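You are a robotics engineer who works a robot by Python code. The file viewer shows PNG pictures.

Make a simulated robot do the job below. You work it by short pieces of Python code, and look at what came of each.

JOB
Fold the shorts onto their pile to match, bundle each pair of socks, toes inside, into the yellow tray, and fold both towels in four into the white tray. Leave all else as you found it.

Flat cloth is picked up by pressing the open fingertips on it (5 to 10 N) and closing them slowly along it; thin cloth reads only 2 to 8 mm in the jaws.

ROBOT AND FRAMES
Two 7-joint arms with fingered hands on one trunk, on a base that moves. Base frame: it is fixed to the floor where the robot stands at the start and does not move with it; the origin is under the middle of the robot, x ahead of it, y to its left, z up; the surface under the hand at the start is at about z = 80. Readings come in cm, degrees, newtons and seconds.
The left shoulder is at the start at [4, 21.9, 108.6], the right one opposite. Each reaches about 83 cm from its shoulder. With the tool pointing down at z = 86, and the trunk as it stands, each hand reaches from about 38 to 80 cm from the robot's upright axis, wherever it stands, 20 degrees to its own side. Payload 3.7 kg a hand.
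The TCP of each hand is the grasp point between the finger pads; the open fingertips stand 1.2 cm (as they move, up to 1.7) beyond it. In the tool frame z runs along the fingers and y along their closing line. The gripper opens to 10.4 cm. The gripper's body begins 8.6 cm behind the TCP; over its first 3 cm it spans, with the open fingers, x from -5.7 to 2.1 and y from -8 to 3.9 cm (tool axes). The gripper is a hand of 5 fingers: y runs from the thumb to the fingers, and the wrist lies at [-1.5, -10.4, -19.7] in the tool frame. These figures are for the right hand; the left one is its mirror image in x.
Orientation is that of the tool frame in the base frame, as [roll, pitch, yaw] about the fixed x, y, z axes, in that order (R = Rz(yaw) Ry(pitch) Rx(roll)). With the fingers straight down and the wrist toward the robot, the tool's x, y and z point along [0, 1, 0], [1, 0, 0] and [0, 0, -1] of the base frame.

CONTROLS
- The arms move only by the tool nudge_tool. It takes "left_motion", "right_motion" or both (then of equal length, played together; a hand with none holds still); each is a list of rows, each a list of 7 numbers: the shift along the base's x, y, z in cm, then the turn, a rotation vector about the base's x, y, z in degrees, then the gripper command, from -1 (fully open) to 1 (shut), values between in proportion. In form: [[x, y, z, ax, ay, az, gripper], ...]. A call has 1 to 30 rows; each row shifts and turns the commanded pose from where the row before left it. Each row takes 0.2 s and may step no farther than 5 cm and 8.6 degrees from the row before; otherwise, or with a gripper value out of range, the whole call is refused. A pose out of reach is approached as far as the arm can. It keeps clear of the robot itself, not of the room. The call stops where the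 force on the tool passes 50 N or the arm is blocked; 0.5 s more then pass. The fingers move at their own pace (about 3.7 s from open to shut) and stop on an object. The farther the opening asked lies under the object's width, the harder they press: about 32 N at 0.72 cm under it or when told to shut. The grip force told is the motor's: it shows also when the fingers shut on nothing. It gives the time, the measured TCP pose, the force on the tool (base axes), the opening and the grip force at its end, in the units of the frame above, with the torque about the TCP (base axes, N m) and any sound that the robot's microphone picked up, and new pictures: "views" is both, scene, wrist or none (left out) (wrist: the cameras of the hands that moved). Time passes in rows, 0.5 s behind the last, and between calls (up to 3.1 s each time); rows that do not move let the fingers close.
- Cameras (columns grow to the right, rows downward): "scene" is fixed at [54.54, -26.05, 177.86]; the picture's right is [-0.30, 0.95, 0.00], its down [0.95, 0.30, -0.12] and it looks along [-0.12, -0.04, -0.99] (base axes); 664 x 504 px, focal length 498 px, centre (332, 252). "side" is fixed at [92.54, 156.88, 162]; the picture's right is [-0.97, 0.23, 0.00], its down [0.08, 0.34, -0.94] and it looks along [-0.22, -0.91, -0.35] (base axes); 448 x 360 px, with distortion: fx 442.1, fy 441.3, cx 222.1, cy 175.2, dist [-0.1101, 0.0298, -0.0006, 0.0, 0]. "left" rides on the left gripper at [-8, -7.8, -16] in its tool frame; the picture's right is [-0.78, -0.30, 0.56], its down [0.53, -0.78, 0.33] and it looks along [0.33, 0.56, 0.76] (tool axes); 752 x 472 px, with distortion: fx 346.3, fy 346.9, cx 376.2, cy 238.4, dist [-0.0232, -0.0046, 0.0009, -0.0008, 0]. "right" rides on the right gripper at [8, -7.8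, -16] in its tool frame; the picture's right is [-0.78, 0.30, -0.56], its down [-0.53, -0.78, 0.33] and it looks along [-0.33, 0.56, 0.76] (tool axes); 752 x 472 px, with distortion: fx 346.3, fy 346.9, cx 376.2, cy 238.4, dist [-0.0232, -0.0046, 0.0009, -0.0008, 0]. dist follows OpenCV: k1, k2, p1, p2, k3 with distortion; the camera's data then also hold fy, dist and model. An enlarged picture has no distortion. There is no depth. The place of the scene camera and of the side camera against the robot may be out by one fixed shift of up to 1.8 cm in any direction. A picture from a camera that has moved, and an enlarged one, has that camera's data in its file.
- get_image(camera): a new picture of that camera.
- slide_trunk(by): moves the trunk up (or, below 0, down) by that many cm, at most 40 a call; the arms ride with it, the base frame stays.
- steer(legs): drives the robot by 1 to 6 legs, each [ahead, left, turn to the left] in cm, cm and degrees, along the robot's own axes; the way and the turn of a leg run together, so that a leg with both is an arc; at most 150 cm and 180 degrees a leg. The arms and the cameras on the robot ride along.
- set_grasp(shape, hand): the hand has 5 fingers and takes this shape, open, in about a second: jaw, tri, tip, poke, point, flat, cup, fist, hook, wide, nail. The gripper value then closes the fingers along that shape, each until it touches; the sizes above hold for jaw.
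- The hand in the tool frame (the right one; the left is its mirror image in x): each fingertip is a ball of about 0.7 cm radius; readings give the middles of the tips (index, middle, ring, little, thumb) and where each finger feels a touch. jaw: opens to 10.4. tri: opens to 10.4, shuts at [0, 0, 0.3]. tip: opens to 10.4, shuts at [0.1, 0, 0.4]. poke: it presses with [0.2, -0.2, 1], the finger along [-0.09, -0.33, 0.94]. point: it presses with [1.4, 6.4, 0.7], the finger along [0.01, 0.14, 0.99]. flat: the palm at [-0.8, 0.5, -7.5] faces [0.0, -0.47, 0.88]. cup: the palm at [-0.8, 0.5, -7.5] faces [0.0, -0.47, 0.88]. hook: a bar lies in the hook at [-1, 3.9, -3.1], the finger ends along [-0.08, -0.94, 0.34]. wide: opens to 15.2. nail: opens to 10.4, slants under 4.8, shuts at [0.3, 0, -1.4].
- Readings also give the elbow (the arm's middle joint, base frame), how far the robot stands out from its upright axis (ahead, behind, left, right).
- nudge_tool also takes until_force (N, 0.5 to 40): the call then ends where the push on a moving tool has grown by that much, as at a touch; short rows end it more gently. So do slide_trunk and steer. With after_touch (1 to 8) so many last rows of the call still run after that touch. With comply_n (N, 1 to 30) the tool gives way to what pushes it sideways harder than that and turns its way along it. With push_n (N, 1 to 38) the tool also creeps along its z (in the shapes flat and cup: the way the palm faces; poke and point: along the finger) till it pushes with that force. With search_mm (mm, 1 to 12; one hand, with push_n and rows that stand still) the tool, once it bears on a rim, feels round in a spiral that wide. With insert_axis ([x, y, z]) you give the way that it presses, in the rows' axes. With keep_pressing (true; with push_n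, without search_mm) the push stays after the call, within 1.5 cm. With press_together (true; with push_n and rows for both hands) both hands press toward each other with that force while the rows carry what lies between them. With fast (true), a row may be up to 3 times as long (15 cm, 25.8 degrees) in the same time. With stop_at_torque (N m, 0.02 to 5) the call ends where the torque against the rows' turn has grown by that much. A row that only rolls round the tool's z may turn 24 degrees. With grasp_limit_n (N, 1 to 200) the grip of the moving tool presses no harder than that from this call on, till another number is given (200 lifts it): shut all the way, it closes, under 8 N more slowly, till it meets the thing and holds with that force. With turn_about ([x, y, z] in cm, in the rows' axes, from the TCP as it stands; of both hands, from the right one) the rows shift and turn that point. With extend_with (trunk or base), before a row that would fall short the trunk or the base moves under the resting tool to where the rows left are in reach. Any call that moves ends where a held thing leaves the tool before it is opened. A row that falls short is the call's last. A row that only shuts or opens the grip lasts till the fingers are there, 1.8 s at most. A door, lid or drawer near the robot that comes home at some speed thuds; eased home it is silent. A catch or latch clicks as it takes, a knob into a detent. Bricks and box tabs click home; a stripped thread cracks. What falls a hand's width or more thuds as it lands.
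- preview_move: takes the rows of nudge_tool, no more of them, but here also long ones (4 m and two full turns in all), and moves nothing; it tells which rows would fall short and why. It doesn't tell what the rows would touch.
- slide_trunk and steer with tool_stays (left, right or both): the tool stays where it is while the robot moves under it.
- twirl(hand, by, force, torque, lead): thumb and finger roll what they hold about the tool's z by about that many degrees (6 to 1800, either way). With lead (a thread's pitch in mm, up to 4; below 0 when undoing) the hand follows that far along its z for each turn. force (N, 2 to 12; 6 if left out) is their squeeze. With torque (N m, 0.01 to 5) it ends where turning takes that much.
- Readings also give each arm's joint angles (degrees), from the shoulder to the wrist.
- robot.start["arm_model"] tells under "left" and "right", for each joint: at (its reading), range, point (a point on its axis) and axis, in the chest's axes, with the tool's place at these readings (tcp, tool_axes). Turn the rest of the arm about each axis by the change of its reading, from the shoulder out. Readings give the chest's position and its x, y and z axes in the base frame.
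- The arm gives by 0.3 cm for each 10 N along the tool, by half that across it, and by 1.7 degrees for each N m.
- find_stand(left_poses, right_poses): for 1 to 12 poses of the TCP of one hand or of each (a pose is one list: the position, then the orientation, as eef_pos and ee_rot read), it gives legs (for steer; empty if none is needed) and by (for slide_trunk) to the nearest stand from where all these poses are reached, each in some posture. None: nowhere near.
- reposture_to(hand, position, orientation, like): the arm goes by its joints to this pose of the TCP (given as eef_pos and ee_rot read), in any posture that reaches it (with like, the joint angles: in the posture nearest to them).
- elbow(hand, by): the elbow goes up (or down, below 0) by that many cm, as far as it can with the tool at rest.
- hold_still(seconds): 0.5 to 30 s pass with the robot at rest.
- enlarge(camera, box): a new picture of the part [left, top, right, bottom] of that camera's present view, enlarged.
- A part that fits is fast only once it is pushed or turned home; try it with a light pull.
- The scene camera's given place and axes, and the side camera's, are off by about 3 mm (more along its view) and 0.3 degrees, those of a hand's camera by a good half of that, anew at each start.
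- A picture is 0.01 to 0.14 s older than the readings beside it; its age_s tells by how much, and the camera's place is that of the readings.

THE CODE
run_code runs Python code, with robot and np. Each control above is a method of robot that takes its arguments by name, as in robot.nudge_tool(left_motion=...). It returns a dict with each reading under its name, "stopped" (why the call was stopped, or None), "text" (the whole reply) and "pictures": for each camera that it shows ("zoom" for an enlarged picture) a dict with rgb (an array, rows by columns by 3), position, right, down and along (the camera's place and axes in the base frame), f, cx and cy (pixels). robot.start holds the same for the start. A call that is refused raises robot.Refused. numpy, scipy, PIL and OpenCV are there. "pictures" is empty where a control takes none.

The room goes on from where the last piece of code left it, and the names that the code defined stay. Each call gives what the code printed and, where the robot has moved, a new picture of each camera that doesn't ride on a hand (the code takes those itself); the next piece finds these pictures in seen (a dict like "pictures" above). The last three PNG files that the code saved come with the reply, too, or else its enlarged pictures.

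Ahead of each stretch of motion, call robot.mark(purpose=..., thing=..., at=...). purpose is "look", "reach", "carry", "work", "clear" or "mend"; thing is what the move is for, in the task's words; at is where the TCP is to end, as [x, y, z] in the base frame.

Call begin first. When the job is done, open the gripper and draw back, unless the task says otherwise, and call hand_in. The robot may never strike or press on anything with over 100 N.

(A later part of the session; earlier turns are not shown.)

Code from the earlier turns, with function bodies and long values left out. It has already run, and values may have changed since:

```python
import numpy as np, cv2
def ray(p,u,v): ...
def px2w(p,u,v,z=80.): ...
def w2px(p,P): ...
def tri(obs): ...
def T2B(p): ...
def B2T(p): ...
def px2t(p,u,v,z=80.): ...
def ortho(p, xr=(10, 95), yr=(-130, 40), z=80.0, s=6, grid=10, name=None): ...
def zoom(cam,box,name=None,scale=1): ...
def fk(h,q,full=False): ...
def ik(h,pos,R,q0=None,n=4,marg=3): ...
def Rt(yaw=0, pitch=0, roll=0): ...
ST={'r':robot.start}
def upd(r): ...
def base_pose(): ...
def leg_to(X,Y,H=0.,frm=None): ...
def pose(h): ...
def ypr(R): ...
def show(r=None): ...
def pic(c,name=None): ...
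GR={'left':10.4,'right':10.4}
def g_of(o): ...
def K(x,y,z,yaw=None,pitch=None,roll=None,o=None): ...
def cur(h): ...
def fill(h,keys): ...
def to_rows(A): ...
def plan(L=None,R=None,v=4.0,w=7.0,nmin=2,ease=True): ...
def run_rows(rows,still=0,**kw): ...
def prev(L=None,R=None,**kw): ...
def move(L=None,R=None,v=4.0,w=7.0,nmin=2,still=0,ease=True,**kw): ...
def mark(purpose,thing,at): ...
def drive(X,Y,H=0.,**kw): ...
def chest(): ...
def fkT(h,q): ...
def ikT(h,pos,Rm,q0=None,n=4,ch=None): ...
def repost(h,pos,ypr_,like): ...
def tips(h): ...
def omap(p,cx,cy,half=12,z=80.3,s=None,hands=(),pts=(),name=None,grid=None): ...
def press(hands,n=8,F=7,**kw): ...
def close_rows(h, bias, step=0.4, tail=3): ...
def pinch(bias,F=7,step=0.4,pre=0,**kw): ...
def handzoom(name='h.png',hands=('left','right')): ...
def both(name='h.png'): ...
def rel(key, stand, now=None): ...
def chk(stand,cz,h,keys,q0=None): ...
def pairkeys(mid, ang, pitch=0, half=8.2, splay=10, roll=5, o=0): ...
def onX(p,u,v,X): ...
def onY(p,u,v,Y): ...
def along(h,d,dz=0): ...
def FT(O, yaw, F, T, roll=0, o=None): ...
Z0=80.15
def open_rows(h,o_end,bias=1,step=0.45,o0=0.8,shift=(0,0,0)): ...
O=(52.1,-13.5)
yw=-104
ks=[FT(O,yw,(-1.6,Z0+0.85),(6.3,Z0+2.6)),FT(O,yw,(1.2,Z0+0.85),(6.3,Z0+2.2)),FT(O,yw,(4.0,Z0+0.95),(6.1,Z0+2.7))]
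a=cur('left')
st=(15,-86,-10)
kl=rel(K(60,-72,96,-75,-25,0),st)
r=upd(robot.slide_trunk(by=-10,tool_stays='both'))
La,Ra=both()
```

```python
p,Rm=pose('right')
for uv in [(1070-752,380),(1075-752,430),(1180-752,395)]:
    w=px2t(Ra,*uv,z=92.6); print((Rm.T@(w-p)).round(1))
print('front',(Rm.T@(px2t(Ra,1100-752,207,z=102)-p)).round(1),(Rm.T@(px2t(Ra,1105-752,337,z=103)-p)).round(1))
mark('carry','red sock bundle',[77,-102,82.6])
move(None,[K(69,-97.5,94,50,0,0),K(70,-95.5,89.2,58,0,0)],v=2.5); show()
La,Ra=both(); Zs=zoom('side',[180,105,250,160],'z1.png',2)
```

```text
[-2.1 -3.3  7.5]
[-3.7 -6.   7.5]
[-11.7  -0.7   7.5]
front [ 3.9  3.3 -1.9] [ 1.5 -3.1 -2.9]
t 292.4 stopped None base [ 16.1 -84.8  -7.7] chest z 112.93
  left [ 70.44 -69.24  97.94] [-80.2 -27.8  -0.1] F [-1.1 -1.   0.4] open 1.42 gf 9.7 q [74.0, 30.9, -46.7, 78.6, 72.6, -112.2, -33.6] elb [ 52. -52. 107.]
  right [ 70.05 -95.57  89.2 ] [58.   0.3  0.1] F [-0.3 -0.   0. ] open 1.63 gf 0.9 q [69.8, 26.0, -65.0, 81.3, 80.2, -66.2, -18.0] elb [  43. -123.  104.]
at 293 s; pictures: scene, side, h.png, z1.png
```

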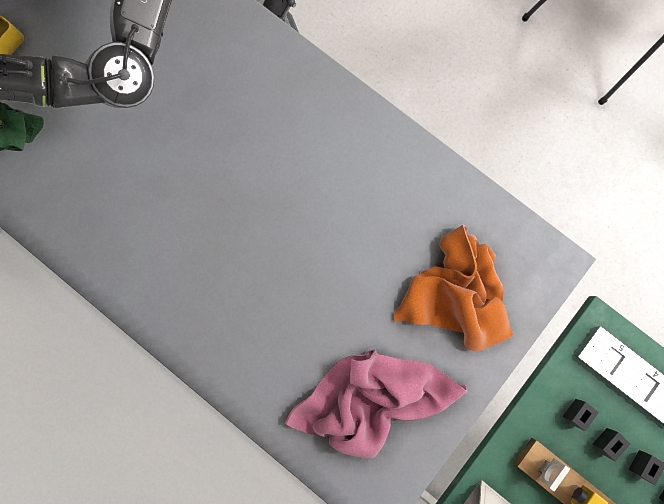

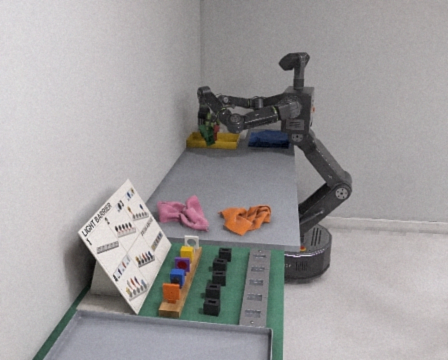

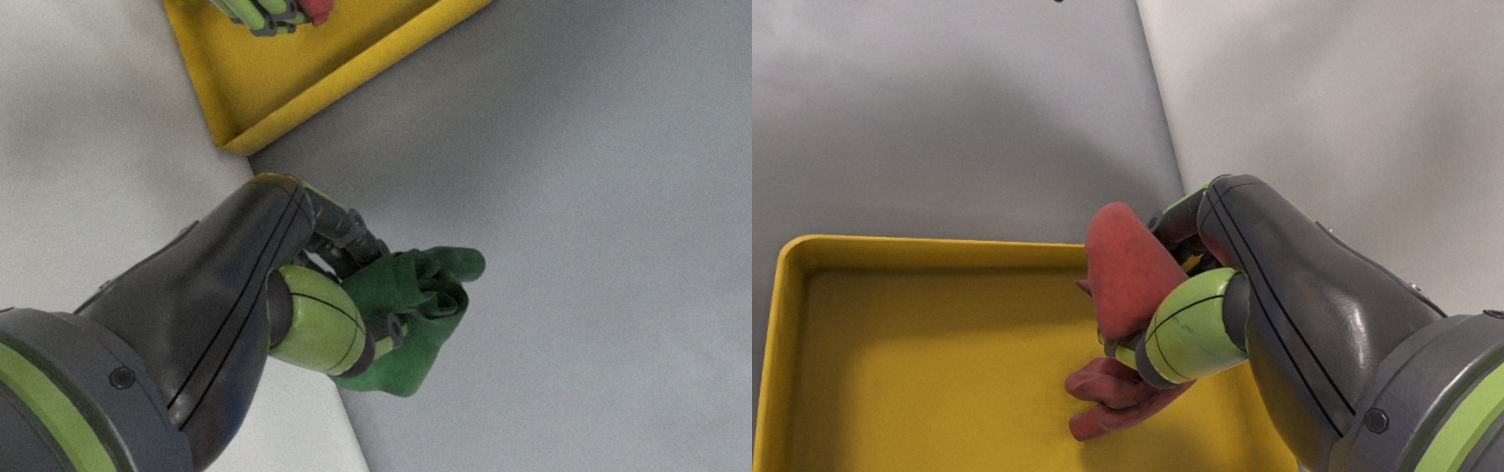

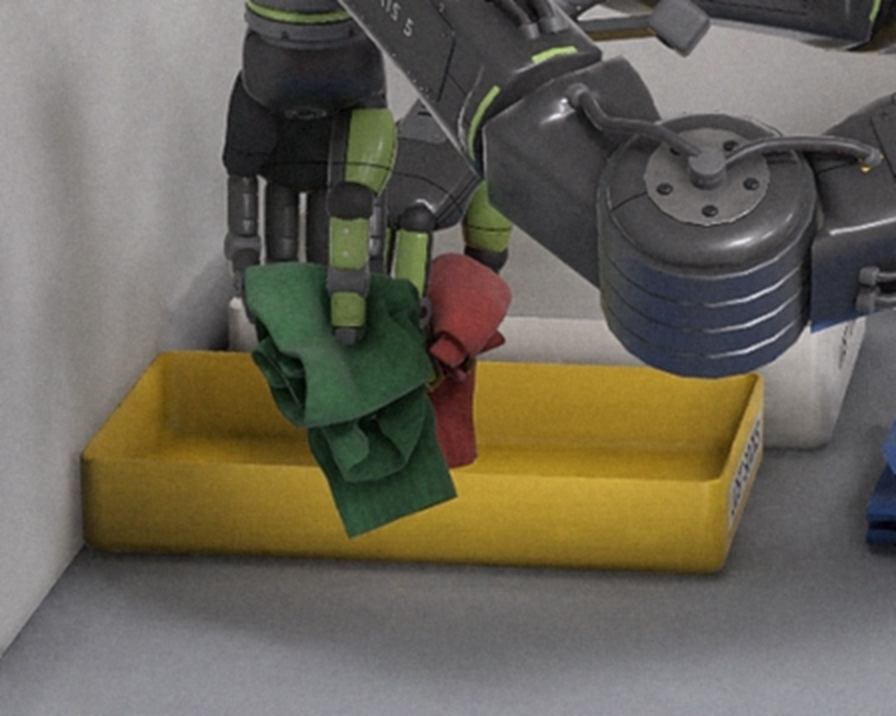

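```python
move(None,[K(70.6,-96.2,87.5),K(73,-99.5,85.5),K(75.4,-102.8,82.6)],v=1.1); show()
Ra=pic('right'); zoom('right',[150,120,520,472],'z2.png',1.3); Zs=zoom('side',[185,115,245,160],'z1.png',2); zoom('left',[150,0,450,160],'z3.png',1.3);
```

```text
t 295.7 stopped None base [ 16.1 -84.8  -7.7] chest z 112.93
  left [ 70.44 -69.27  97.94] [-80.2 -27.8  -0.1] F [-0.8 -0.9  0.3] open 1.42 gf 10.0 q [74.0, 30.9, -46.7, 78.7, 72.6, -112.2, -33.5] elb [ 52. -52. 107.]
  right [  75.39 -102.77   82.55] [58.1  0.3  0.1] F [-0.5  0.1 -0.1] open 1.63 gf 0.8 q [66.4, 22.8, -61.9, 57.7, 86.1, -63.8, -42.3] elb [  43. -121.  102.]
at 296 s; pictures: scene, side, z2.png, z1.png, z3.png
```

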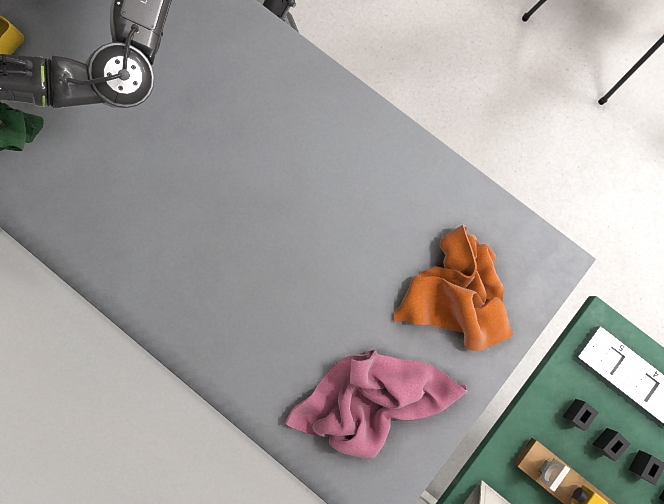

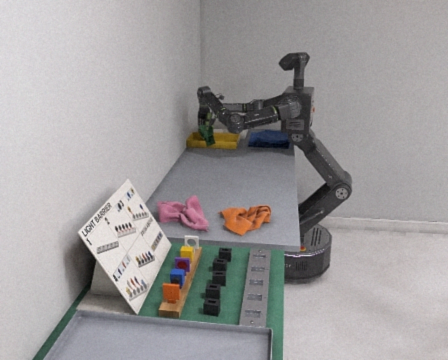

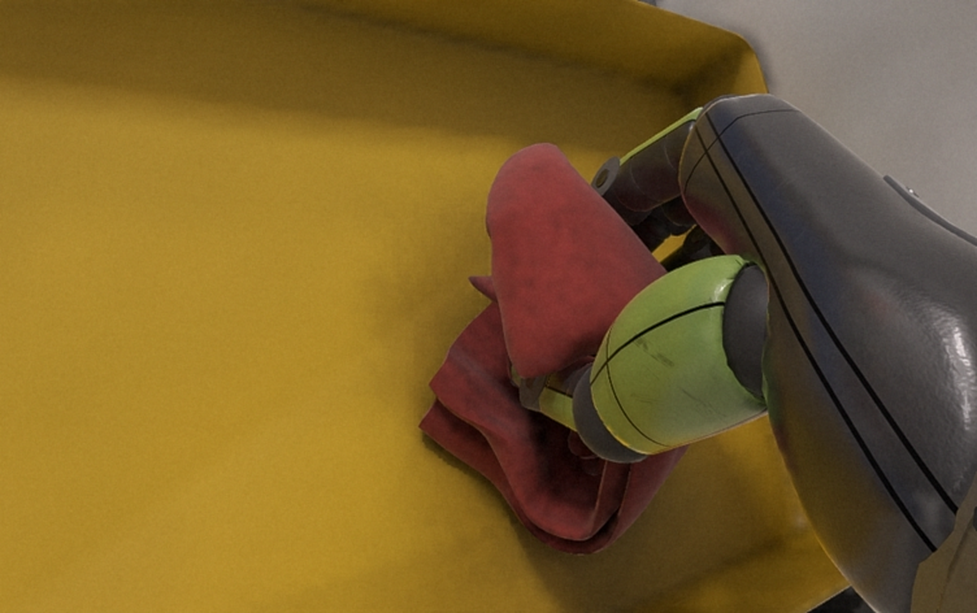

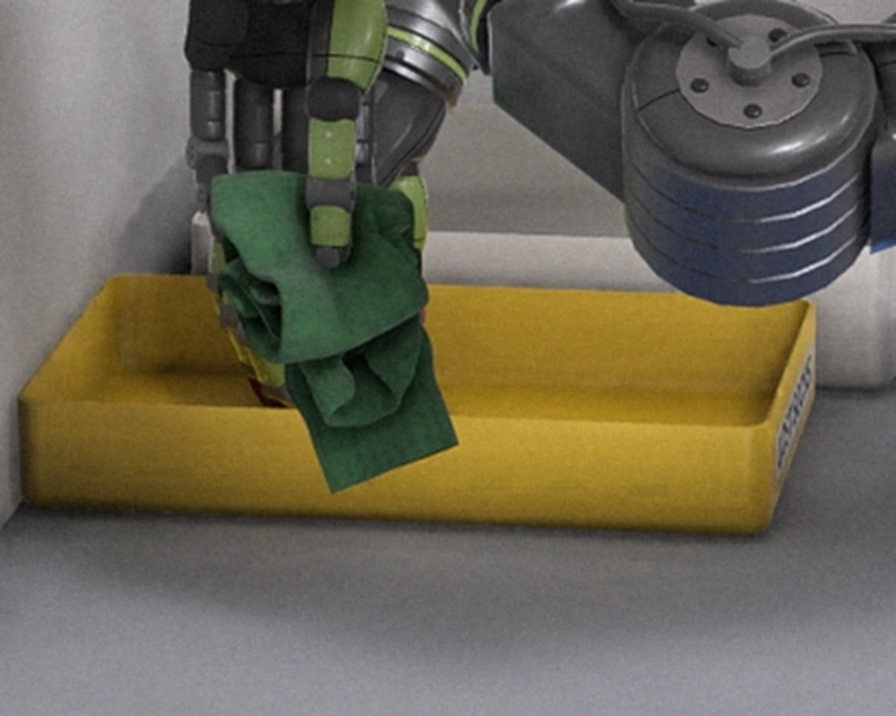

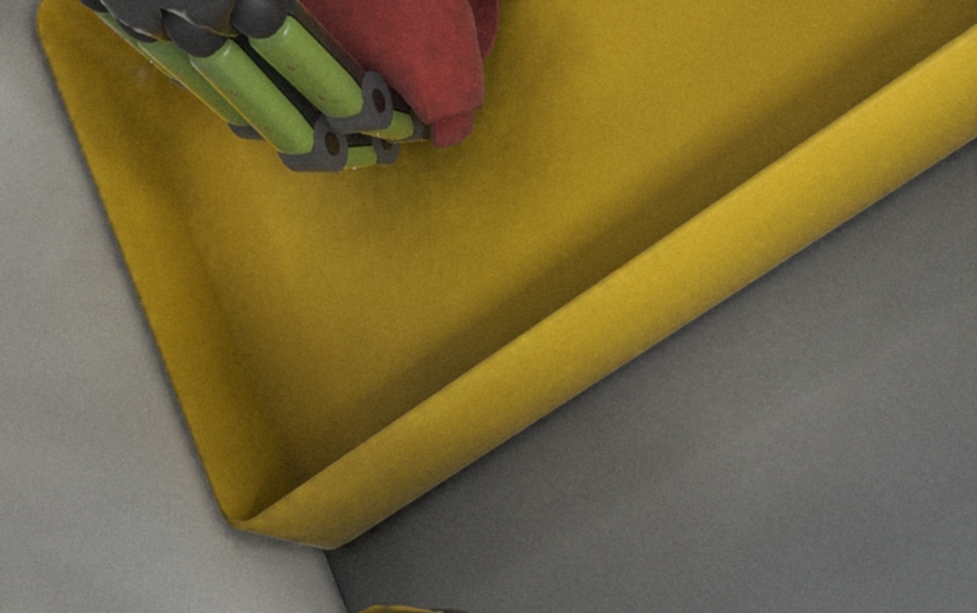

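```python
a=along('right',-1.2,-0.2)
move(None,[K(*a)],nmin=2)
mark('clear','red sock bundle',[70,-120,100])
GR['right']=8.5
move(None,[K(a[0]+0.3,a[1]+0.5,82.6)],nmin=13,ease=False)
move(None,[K(a[0]+0.3,a[1]+0.5,89),K(72,-110,96,40,0,0),K(68,-120,100,15,0,0)],v=2.8); show(); print(ST['r']['stands out'])
Ra=pic('right','r1.png'); omap(Ra,74,-102,13,z=82.5,name='o1.png'); zoom('left',[150,0,450,160],'z3.png',1.3);
```

```text
t 304.0 stopped None base [ 16.1 -84.8  -7.8] chest z 112.84
  left [ 70.44 -69.37  97.97] [-80.2 -27.8  -0.1] F [-1.  -0.6  0.1] open 1.42 gf 10.0 q [74.2, 30.8, -46.8, 78.4, 72.6, -112.3, -33.7] elb [ 52. -52. 107.]
  right [  67.94 -120.02   99.99] [14.8 -0.2  0.3] F [-0.4  0.2 -0.1] open 8.62 gf 0.1 q [77.4, 54.8, -58.6, 92.0, 76.2, -74.8, 10.9] elb [  33. -134.  110.]
[64.0, 36.0, 45.0, 54.0]
at 304 s; pictures: scene, side, r1.png, o1.png, z3.png
```

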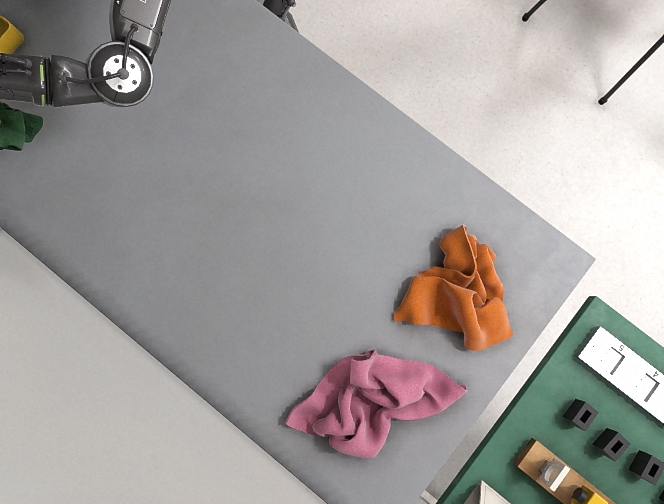

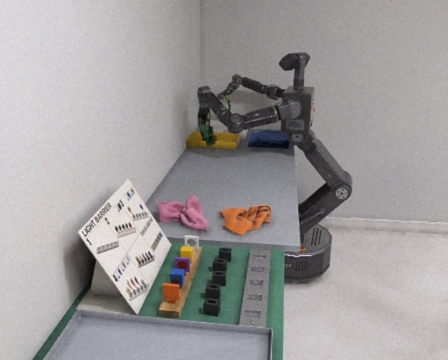

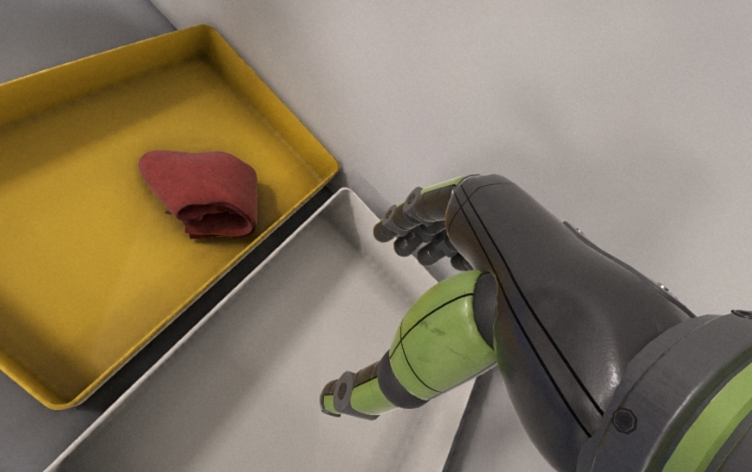

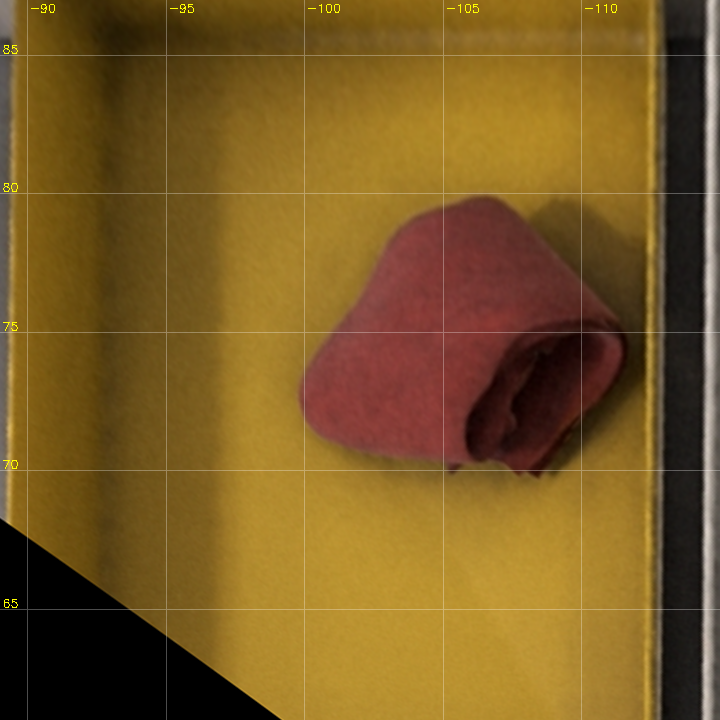

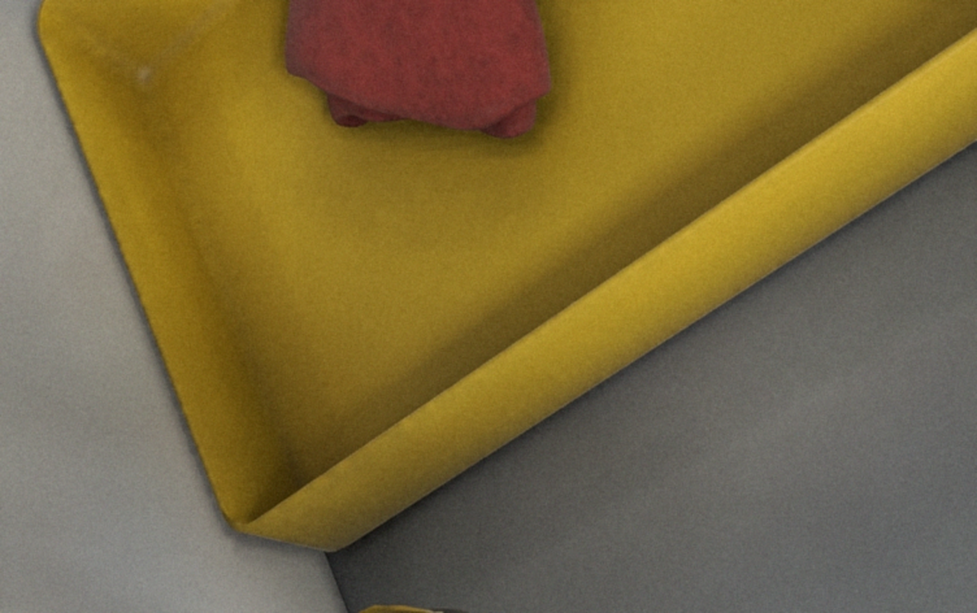

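```python
mark('carry','green sock bundle',[63.3,-101.6,83])
Lk=[K(65,-86,98,-80,-28,0),K(62.8,-93.6,95,-81,-28,0),K(62.6,-94,90.3,-82,-28,0)]
prev(Lk+[K(63.3,-101.6,83,-82,-33,0)],None,v=2.5)
move(Lk,None,v=2.5); show()
La,Ra=both(); Zs=zoom('side',[185,110,255,160],'z1.png',2); zoom('left',[150,60,450,300],'z3.png',1.3);
```

```text
18 rows: every row is in reach
left fingertips at the last pose, as now bent (base frame): [[21.7, -118.3, 81.9], [23.4, -118.8, 81.9], [25.1, -118.9, 82.5], [26.2, -120.0, 83.4], [22.8, -116.4, 83.5]]
t 307.7 stopped None base [ 16.1 -84.8  -7.7] chest z 112.82
  left [ 62.65 -93.9   90.28] [-81.8 -28.2   0.2] F [-1.  -0.9  0.6] open 1.42 gf 10.1 q [79.5, 6.0, -74.3, 74.8, 76.9, -92.2, -8.0] elb [ 54. -66. 108.]
  right [  67.94 -120.06   99.97] [14.8 -0.2  0.3] F [-0.6  0.3 -0.1] open 8.62 gf 0.1 q [77.5, 54.8, -58.6, 92.1, 76.2, -74.9, 11.0] elb [  33. -134.  110.]
at 308 s; pictures: scene, side, h.png, z1.png, z3.png
```

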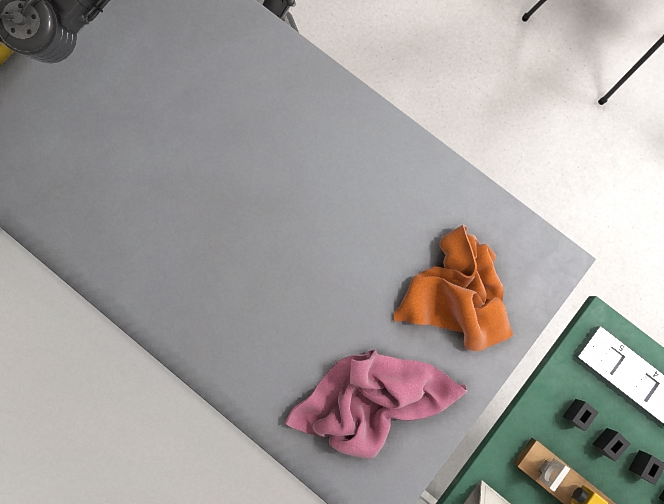

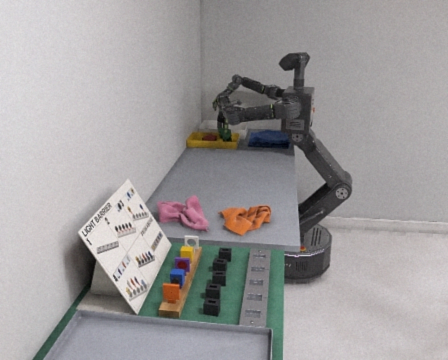

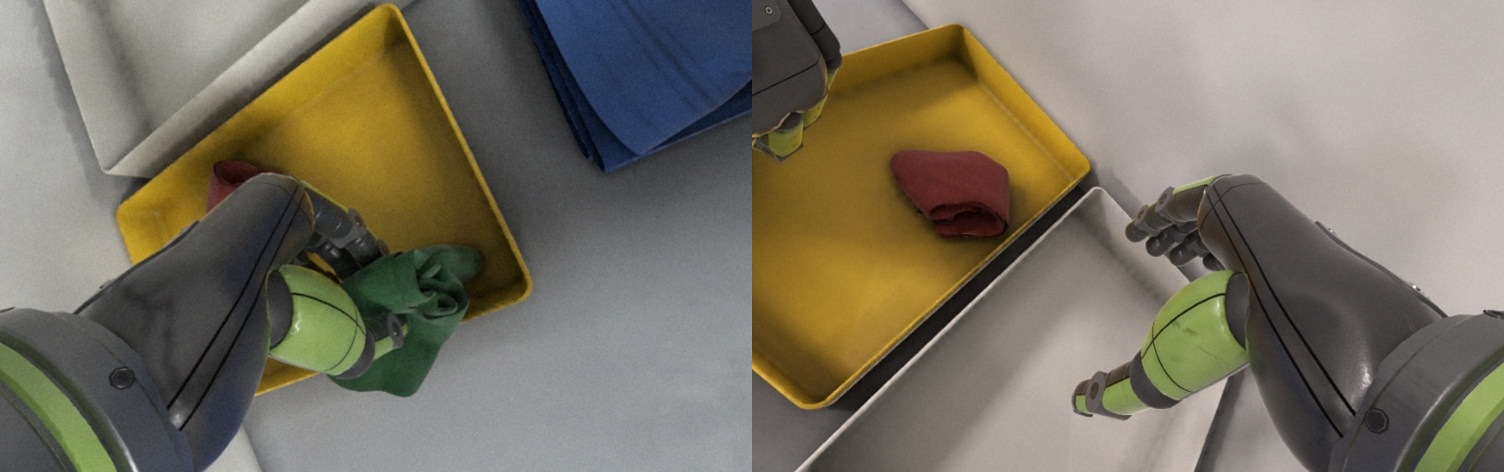

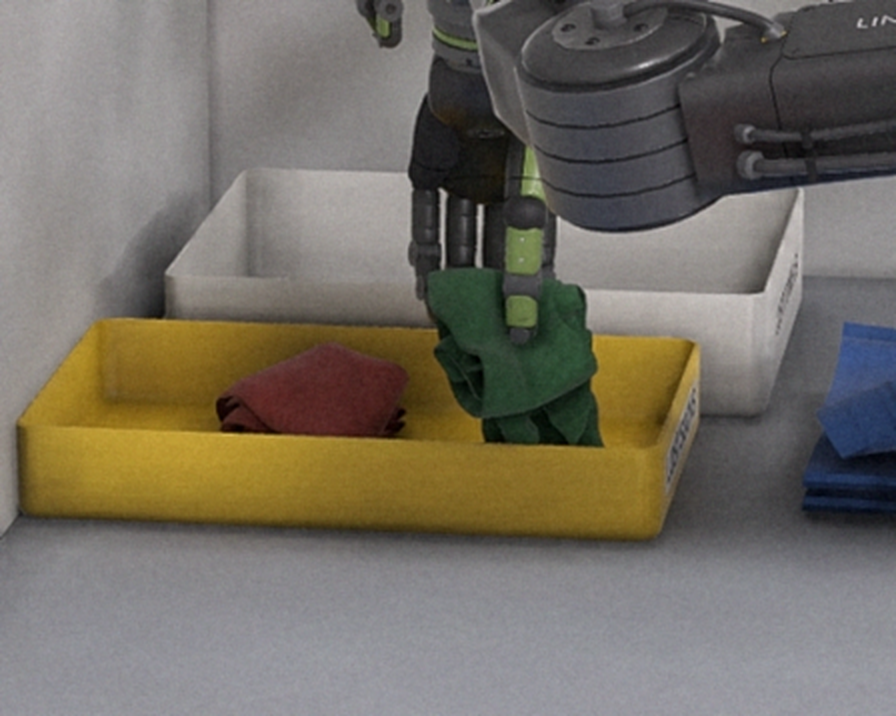

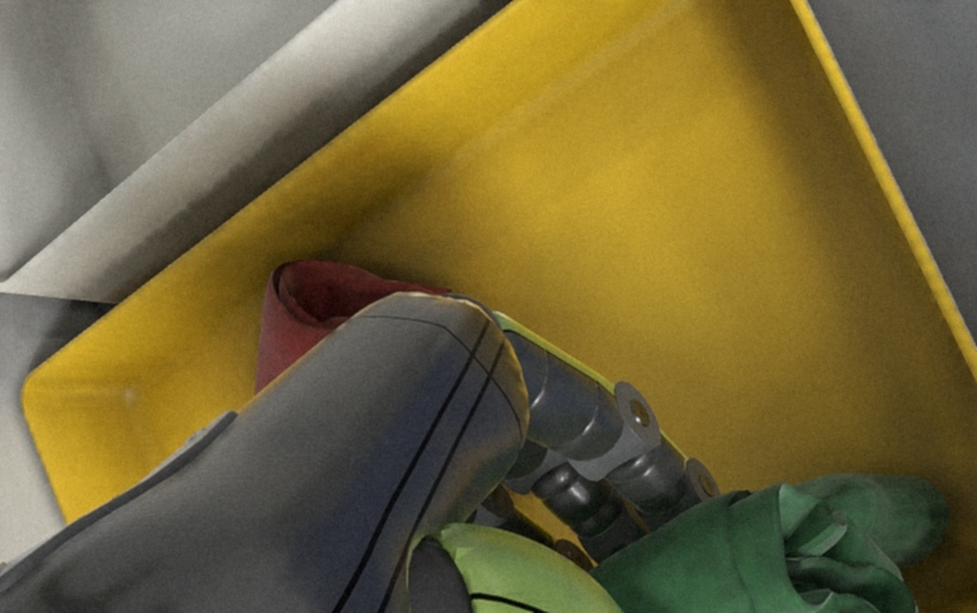

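```python
move([K(62.6,-95,88.6),K(62.3,-98.6,86,-84,-30,0),K(61.9,-101.8,82.9,-86,-33,0)],None,v=1.1); show()
La,Ra=both(); Zs=zoom('side',[190,115,250,160],'z1.png',2); zoom('left',[280,180,600,450],'z3.png',1.3);
```

```text
t 310.3 stopped None base [ 16.1 -84.8  -7.7] chest z 112.84
  left [  61.84 -101.79   82.94] [-86.  -32.6  -0.2] F [-0.9 -0.5  1.5] open 1.42 gf 10.1 q [79.4, -13.0, -87.5, 48.5, 80.4, -82.5, -16.7] elb [ 51. -77. 107.]
  right [  67.92 -120.06   99.97] [14.8 -0.2  0.2] F [-0.4  0.6  0.1] open 8.62 gf 0.2 q [77.5, 54.7, -58.7, 92.1, 76.1, -75.0, 11.1] elb [  33. -134.  110.]
at 311 s; pictures: scene, side, h.png, z1.png, z3.png
```

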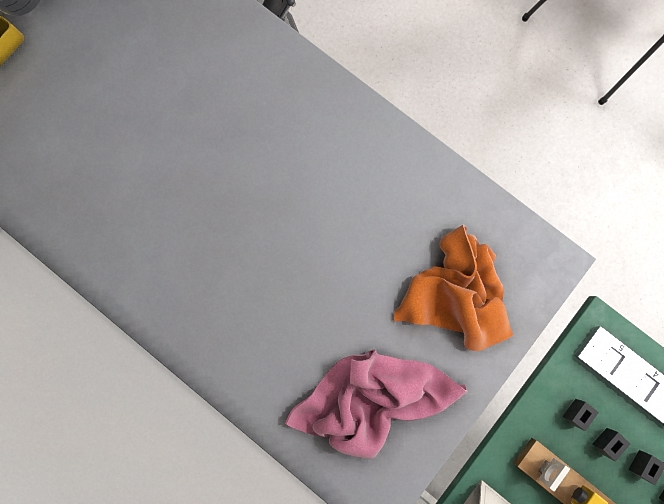

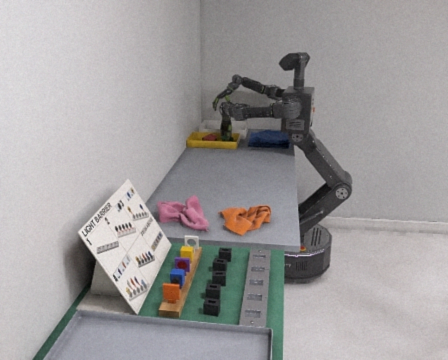

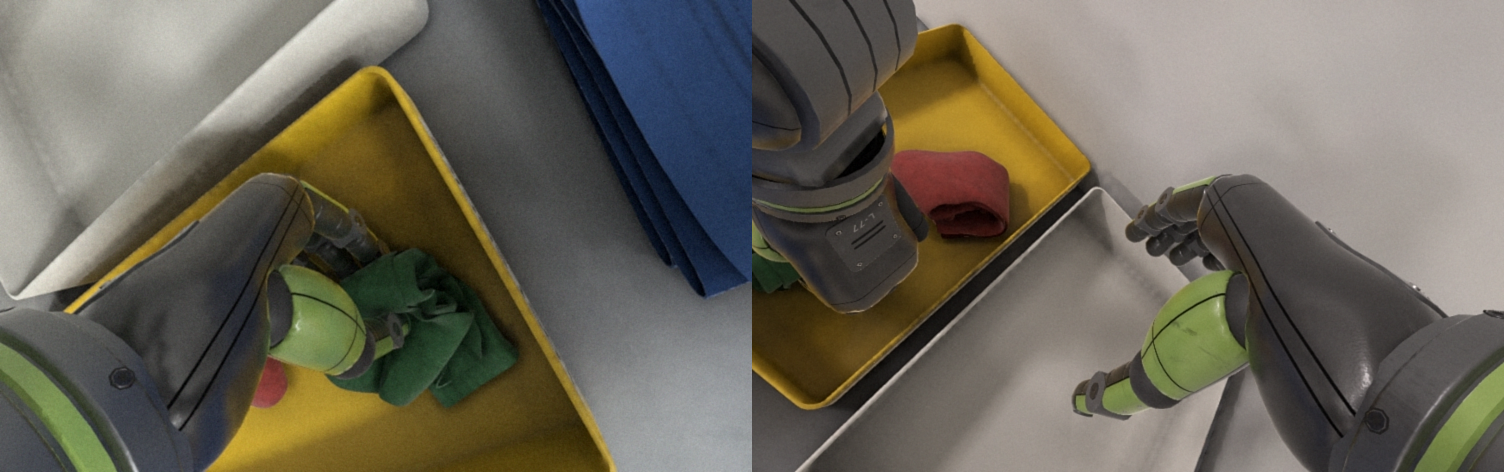

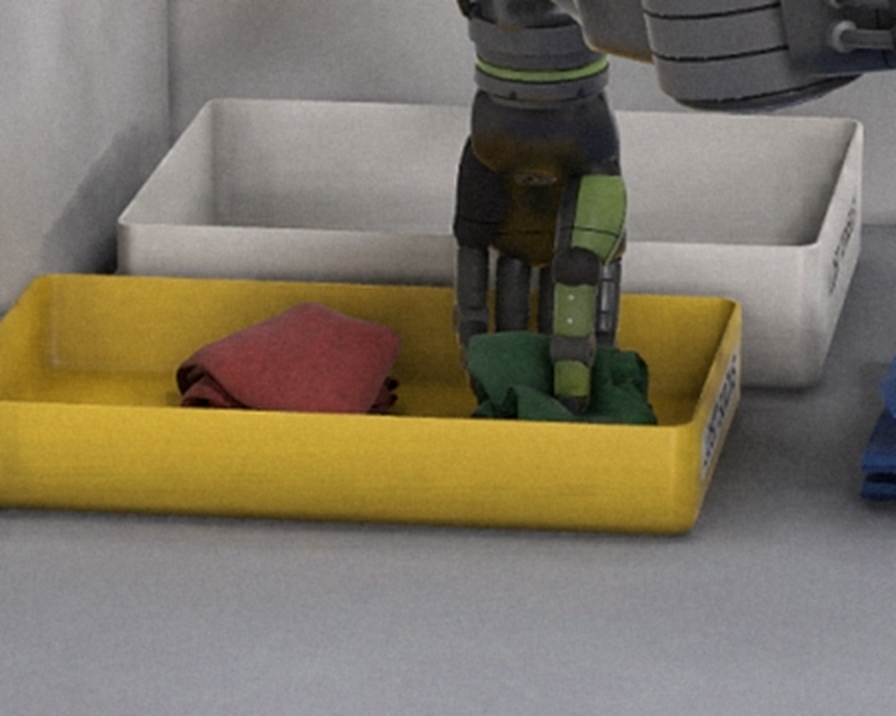

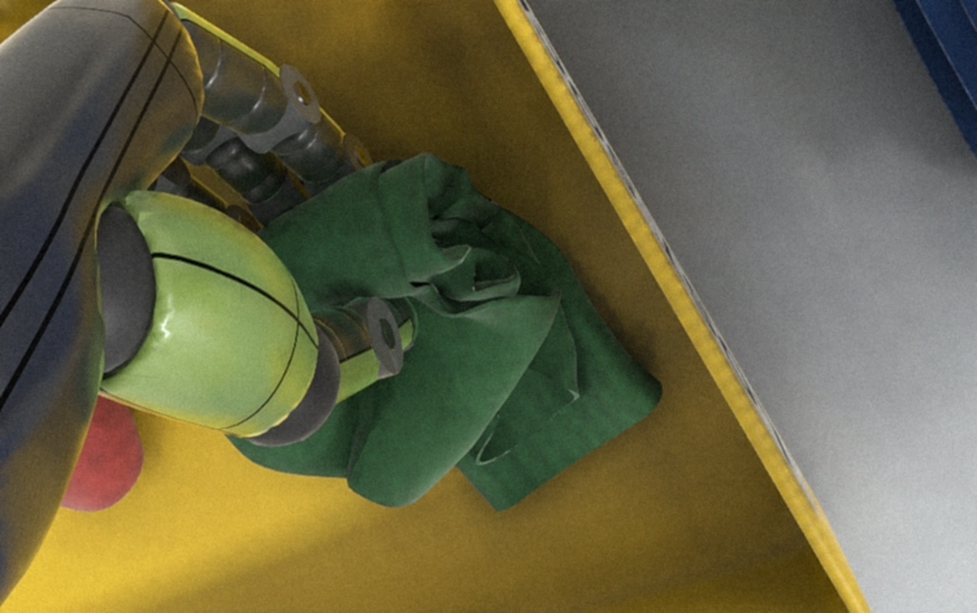

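```python
move([K(61.5,-101,83.8,-88,-22,0),K(61.0,-99.2,83.5,-90,-8,0)],None,v=0.8,w=4)
mark('clear','green sock bundle',[68,-84,100])
GR['left']=6.5
move([K(61.0,-100.6,83.6,-90,-12,0)],None,nmin=10,ease=False)
move([K(61.0,-101.6,85.5),K(61.5,-100.5,91),K(70,-86,99,-80,0,0)],None,v=2.2); show()
La,Ra=both(); omap(La,68,-102,16,z=82.5,name='o1.png'); Zs=zoom('side',[190,115,250,160],'z1.png',2);
```

```text
t 318.5 stopped None base [ 16.1 -84.8  -7.8] chest z 112.69
  left [ 69.91 -85.98  99.07] [-80.5  -0.5  -0.3] F [-1.  -0.7  0.6] open 6.42 gf 0.0 q [82.4, 30.0, -65.8, 82.0, 94.6, -75.4, -23.0] elb [ 53. -53. 110.]
  right [  67.91 -120.08  100.02] [14.8 -0.3  0.1] F [-0.6 -0.1  0.1] open 8.62 gf 0.0 q [79.0, 55.2, -60.5, 92.0, 77.0, -74.3, 11.1] elb [  32. -134.  110.]
at 318 s; pictures: scene, side, h.png, o1.png, z1.png
```

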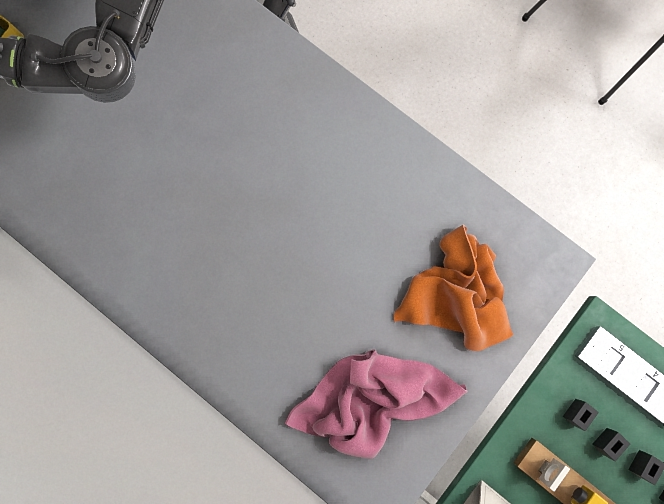

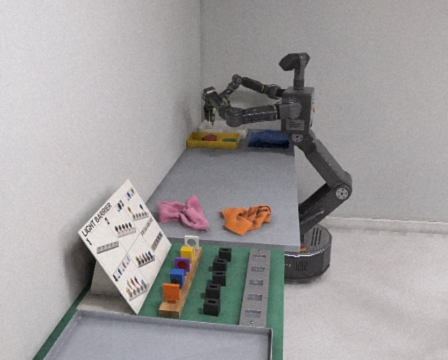

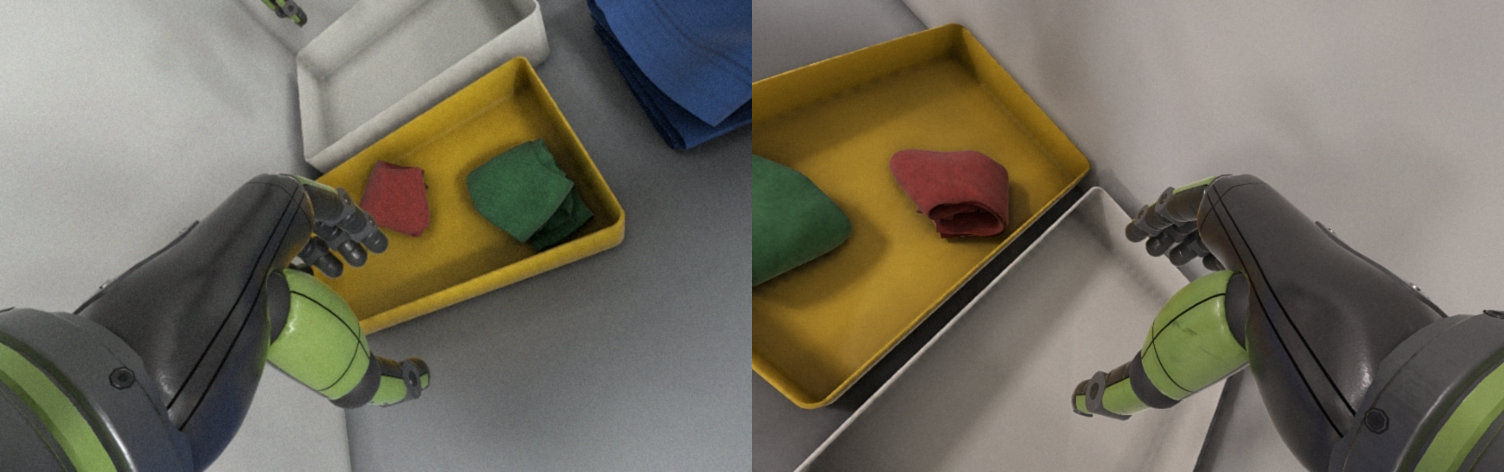

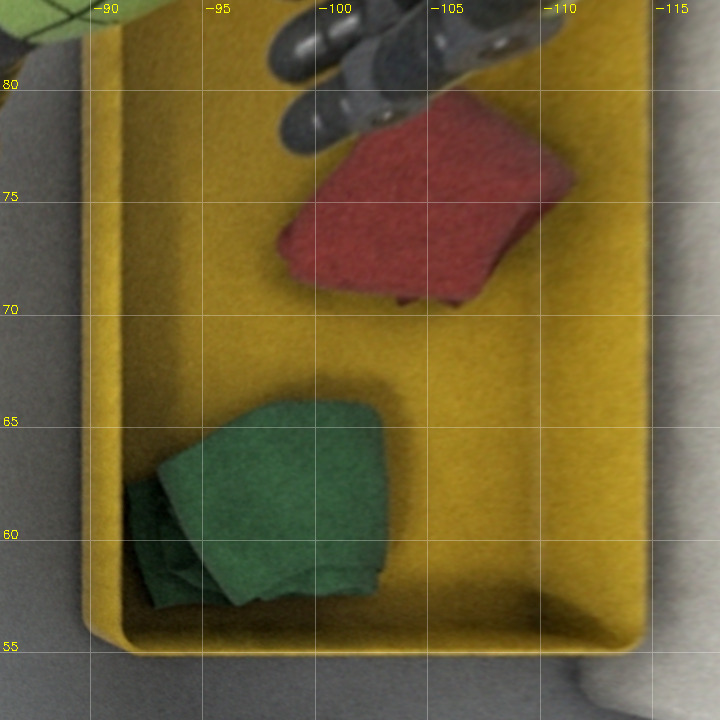

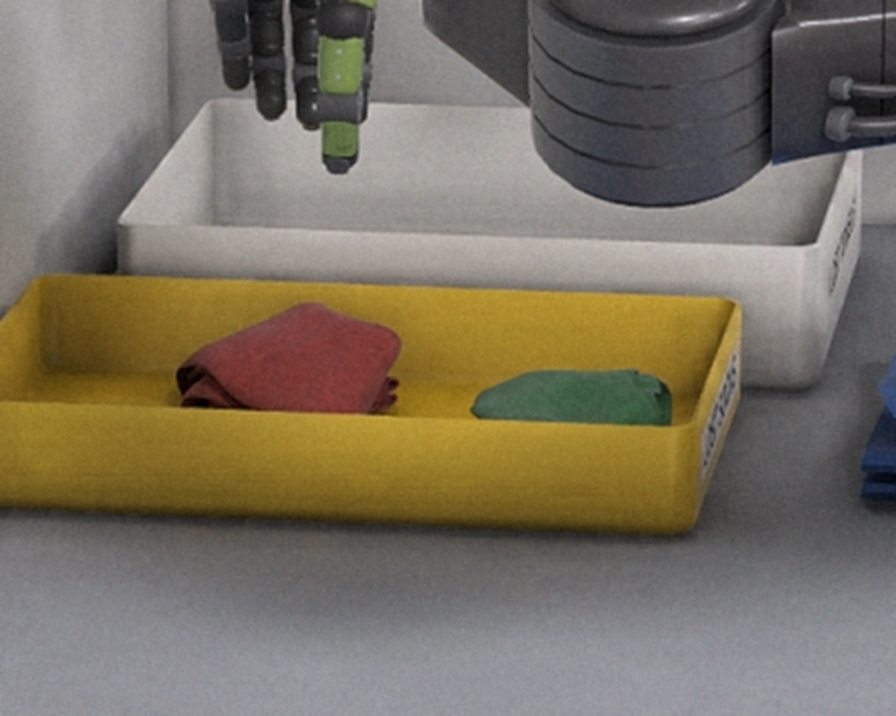

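```python
show()
```

```text
t 318.5 stopped None base [ 16.1 -84.8  -7.8] chest z 112.69
  left [ 69.91 -85.98  99.07] [-80.5  -0.5  -0.3] F [-1.  -0.7  0.6] open 6.42 gf 0.0 q [82.4, 30.0, -65.8, 82.0, 94.6, -75.4, -23.0] elb [ 53. -53. 110.]
  right [  67.91 -120.08  100.02] [14.8 -0.3  0.1] F [-0.6 -0.1  0.1] open 8.62 gf 0.0 q [79.0, 55.2, -60.5, 92.0, 77.0, -74.3, 11.1] elb [  32. -134.  110.]
at 318 s; pictures: none, as the robot has not moved
```

```python
ps=pic('scene','scene.png')
a=w2px(ps,[28,30,80]); b=w2px(ps,[88,-5,80]); print(a,b)
side=pic('side','side.png')
```

```text
[643.21039776 269.19389073] [386.57140337 520.62408526]
at 318 s; pictures: scene.png, side.png
```

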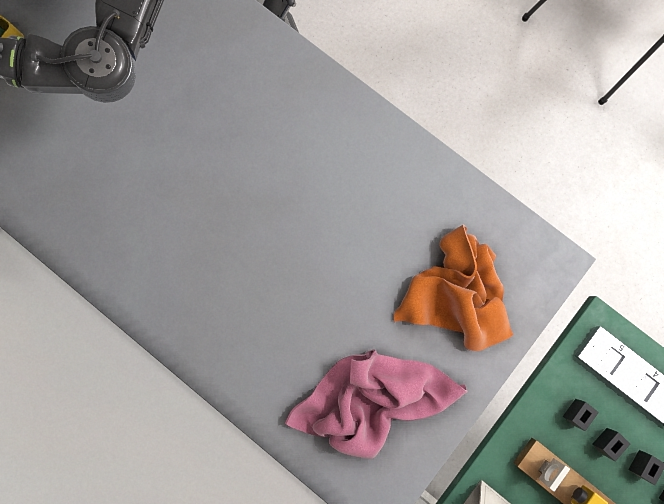

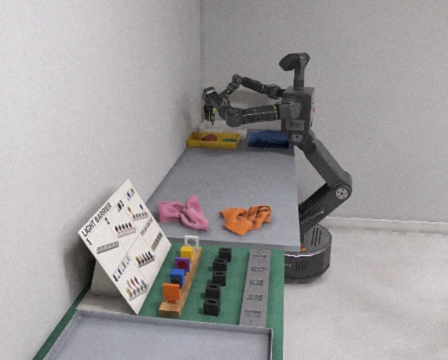

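```python
zo=zoom('scene',[380,215,525,360],'zo.png')
zp=zoom('scene',[275,325,475,475],'zp.png')
zs=zoom('side',[150,180,285,245],'zs.png')
print(zo['rgb'].shape,zp['rgb'].shape,zs['rgb'].shape)
```

```text
(504, 664, 3) (504, 664, 3) (358, 448, 3)
at 318 s; pictures: zo.png, zp.png, zs.png
```

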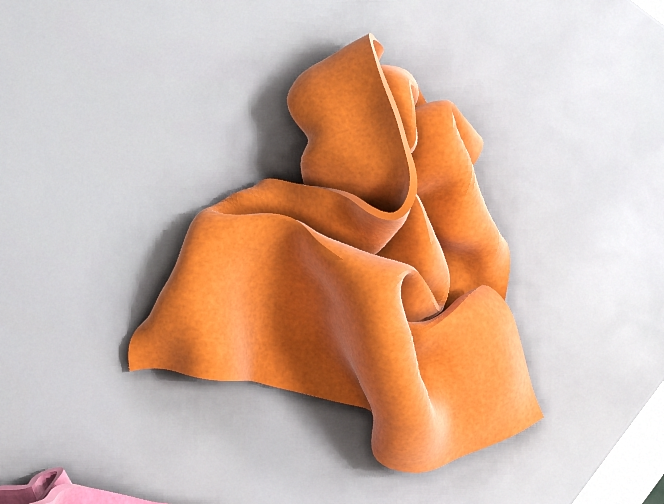

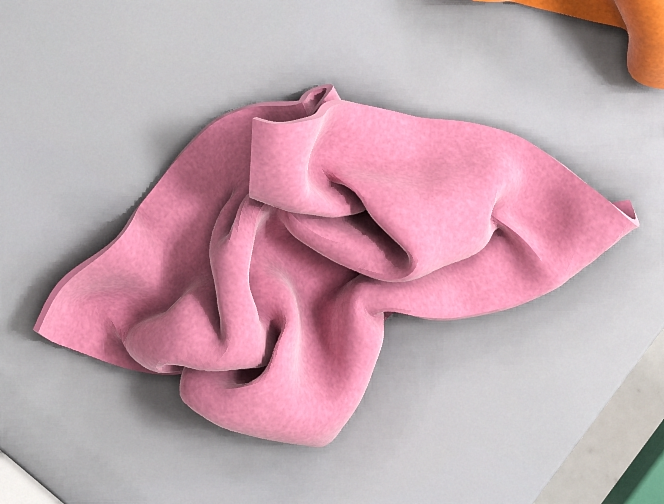

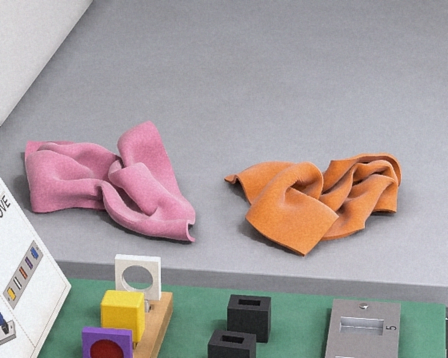

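```python
zo1=zoom('scene',[425,218,515,290],'zo1.png',1.5)
zo2=zoom('scene',[388,270,520,356],'zo2.png',1.5)
zs1=zoom('side',[212,194,282,240],'zs1.png',2)
```

```text
at 318 s; pictures: zo1.png, zo2.png, zs1.png
```

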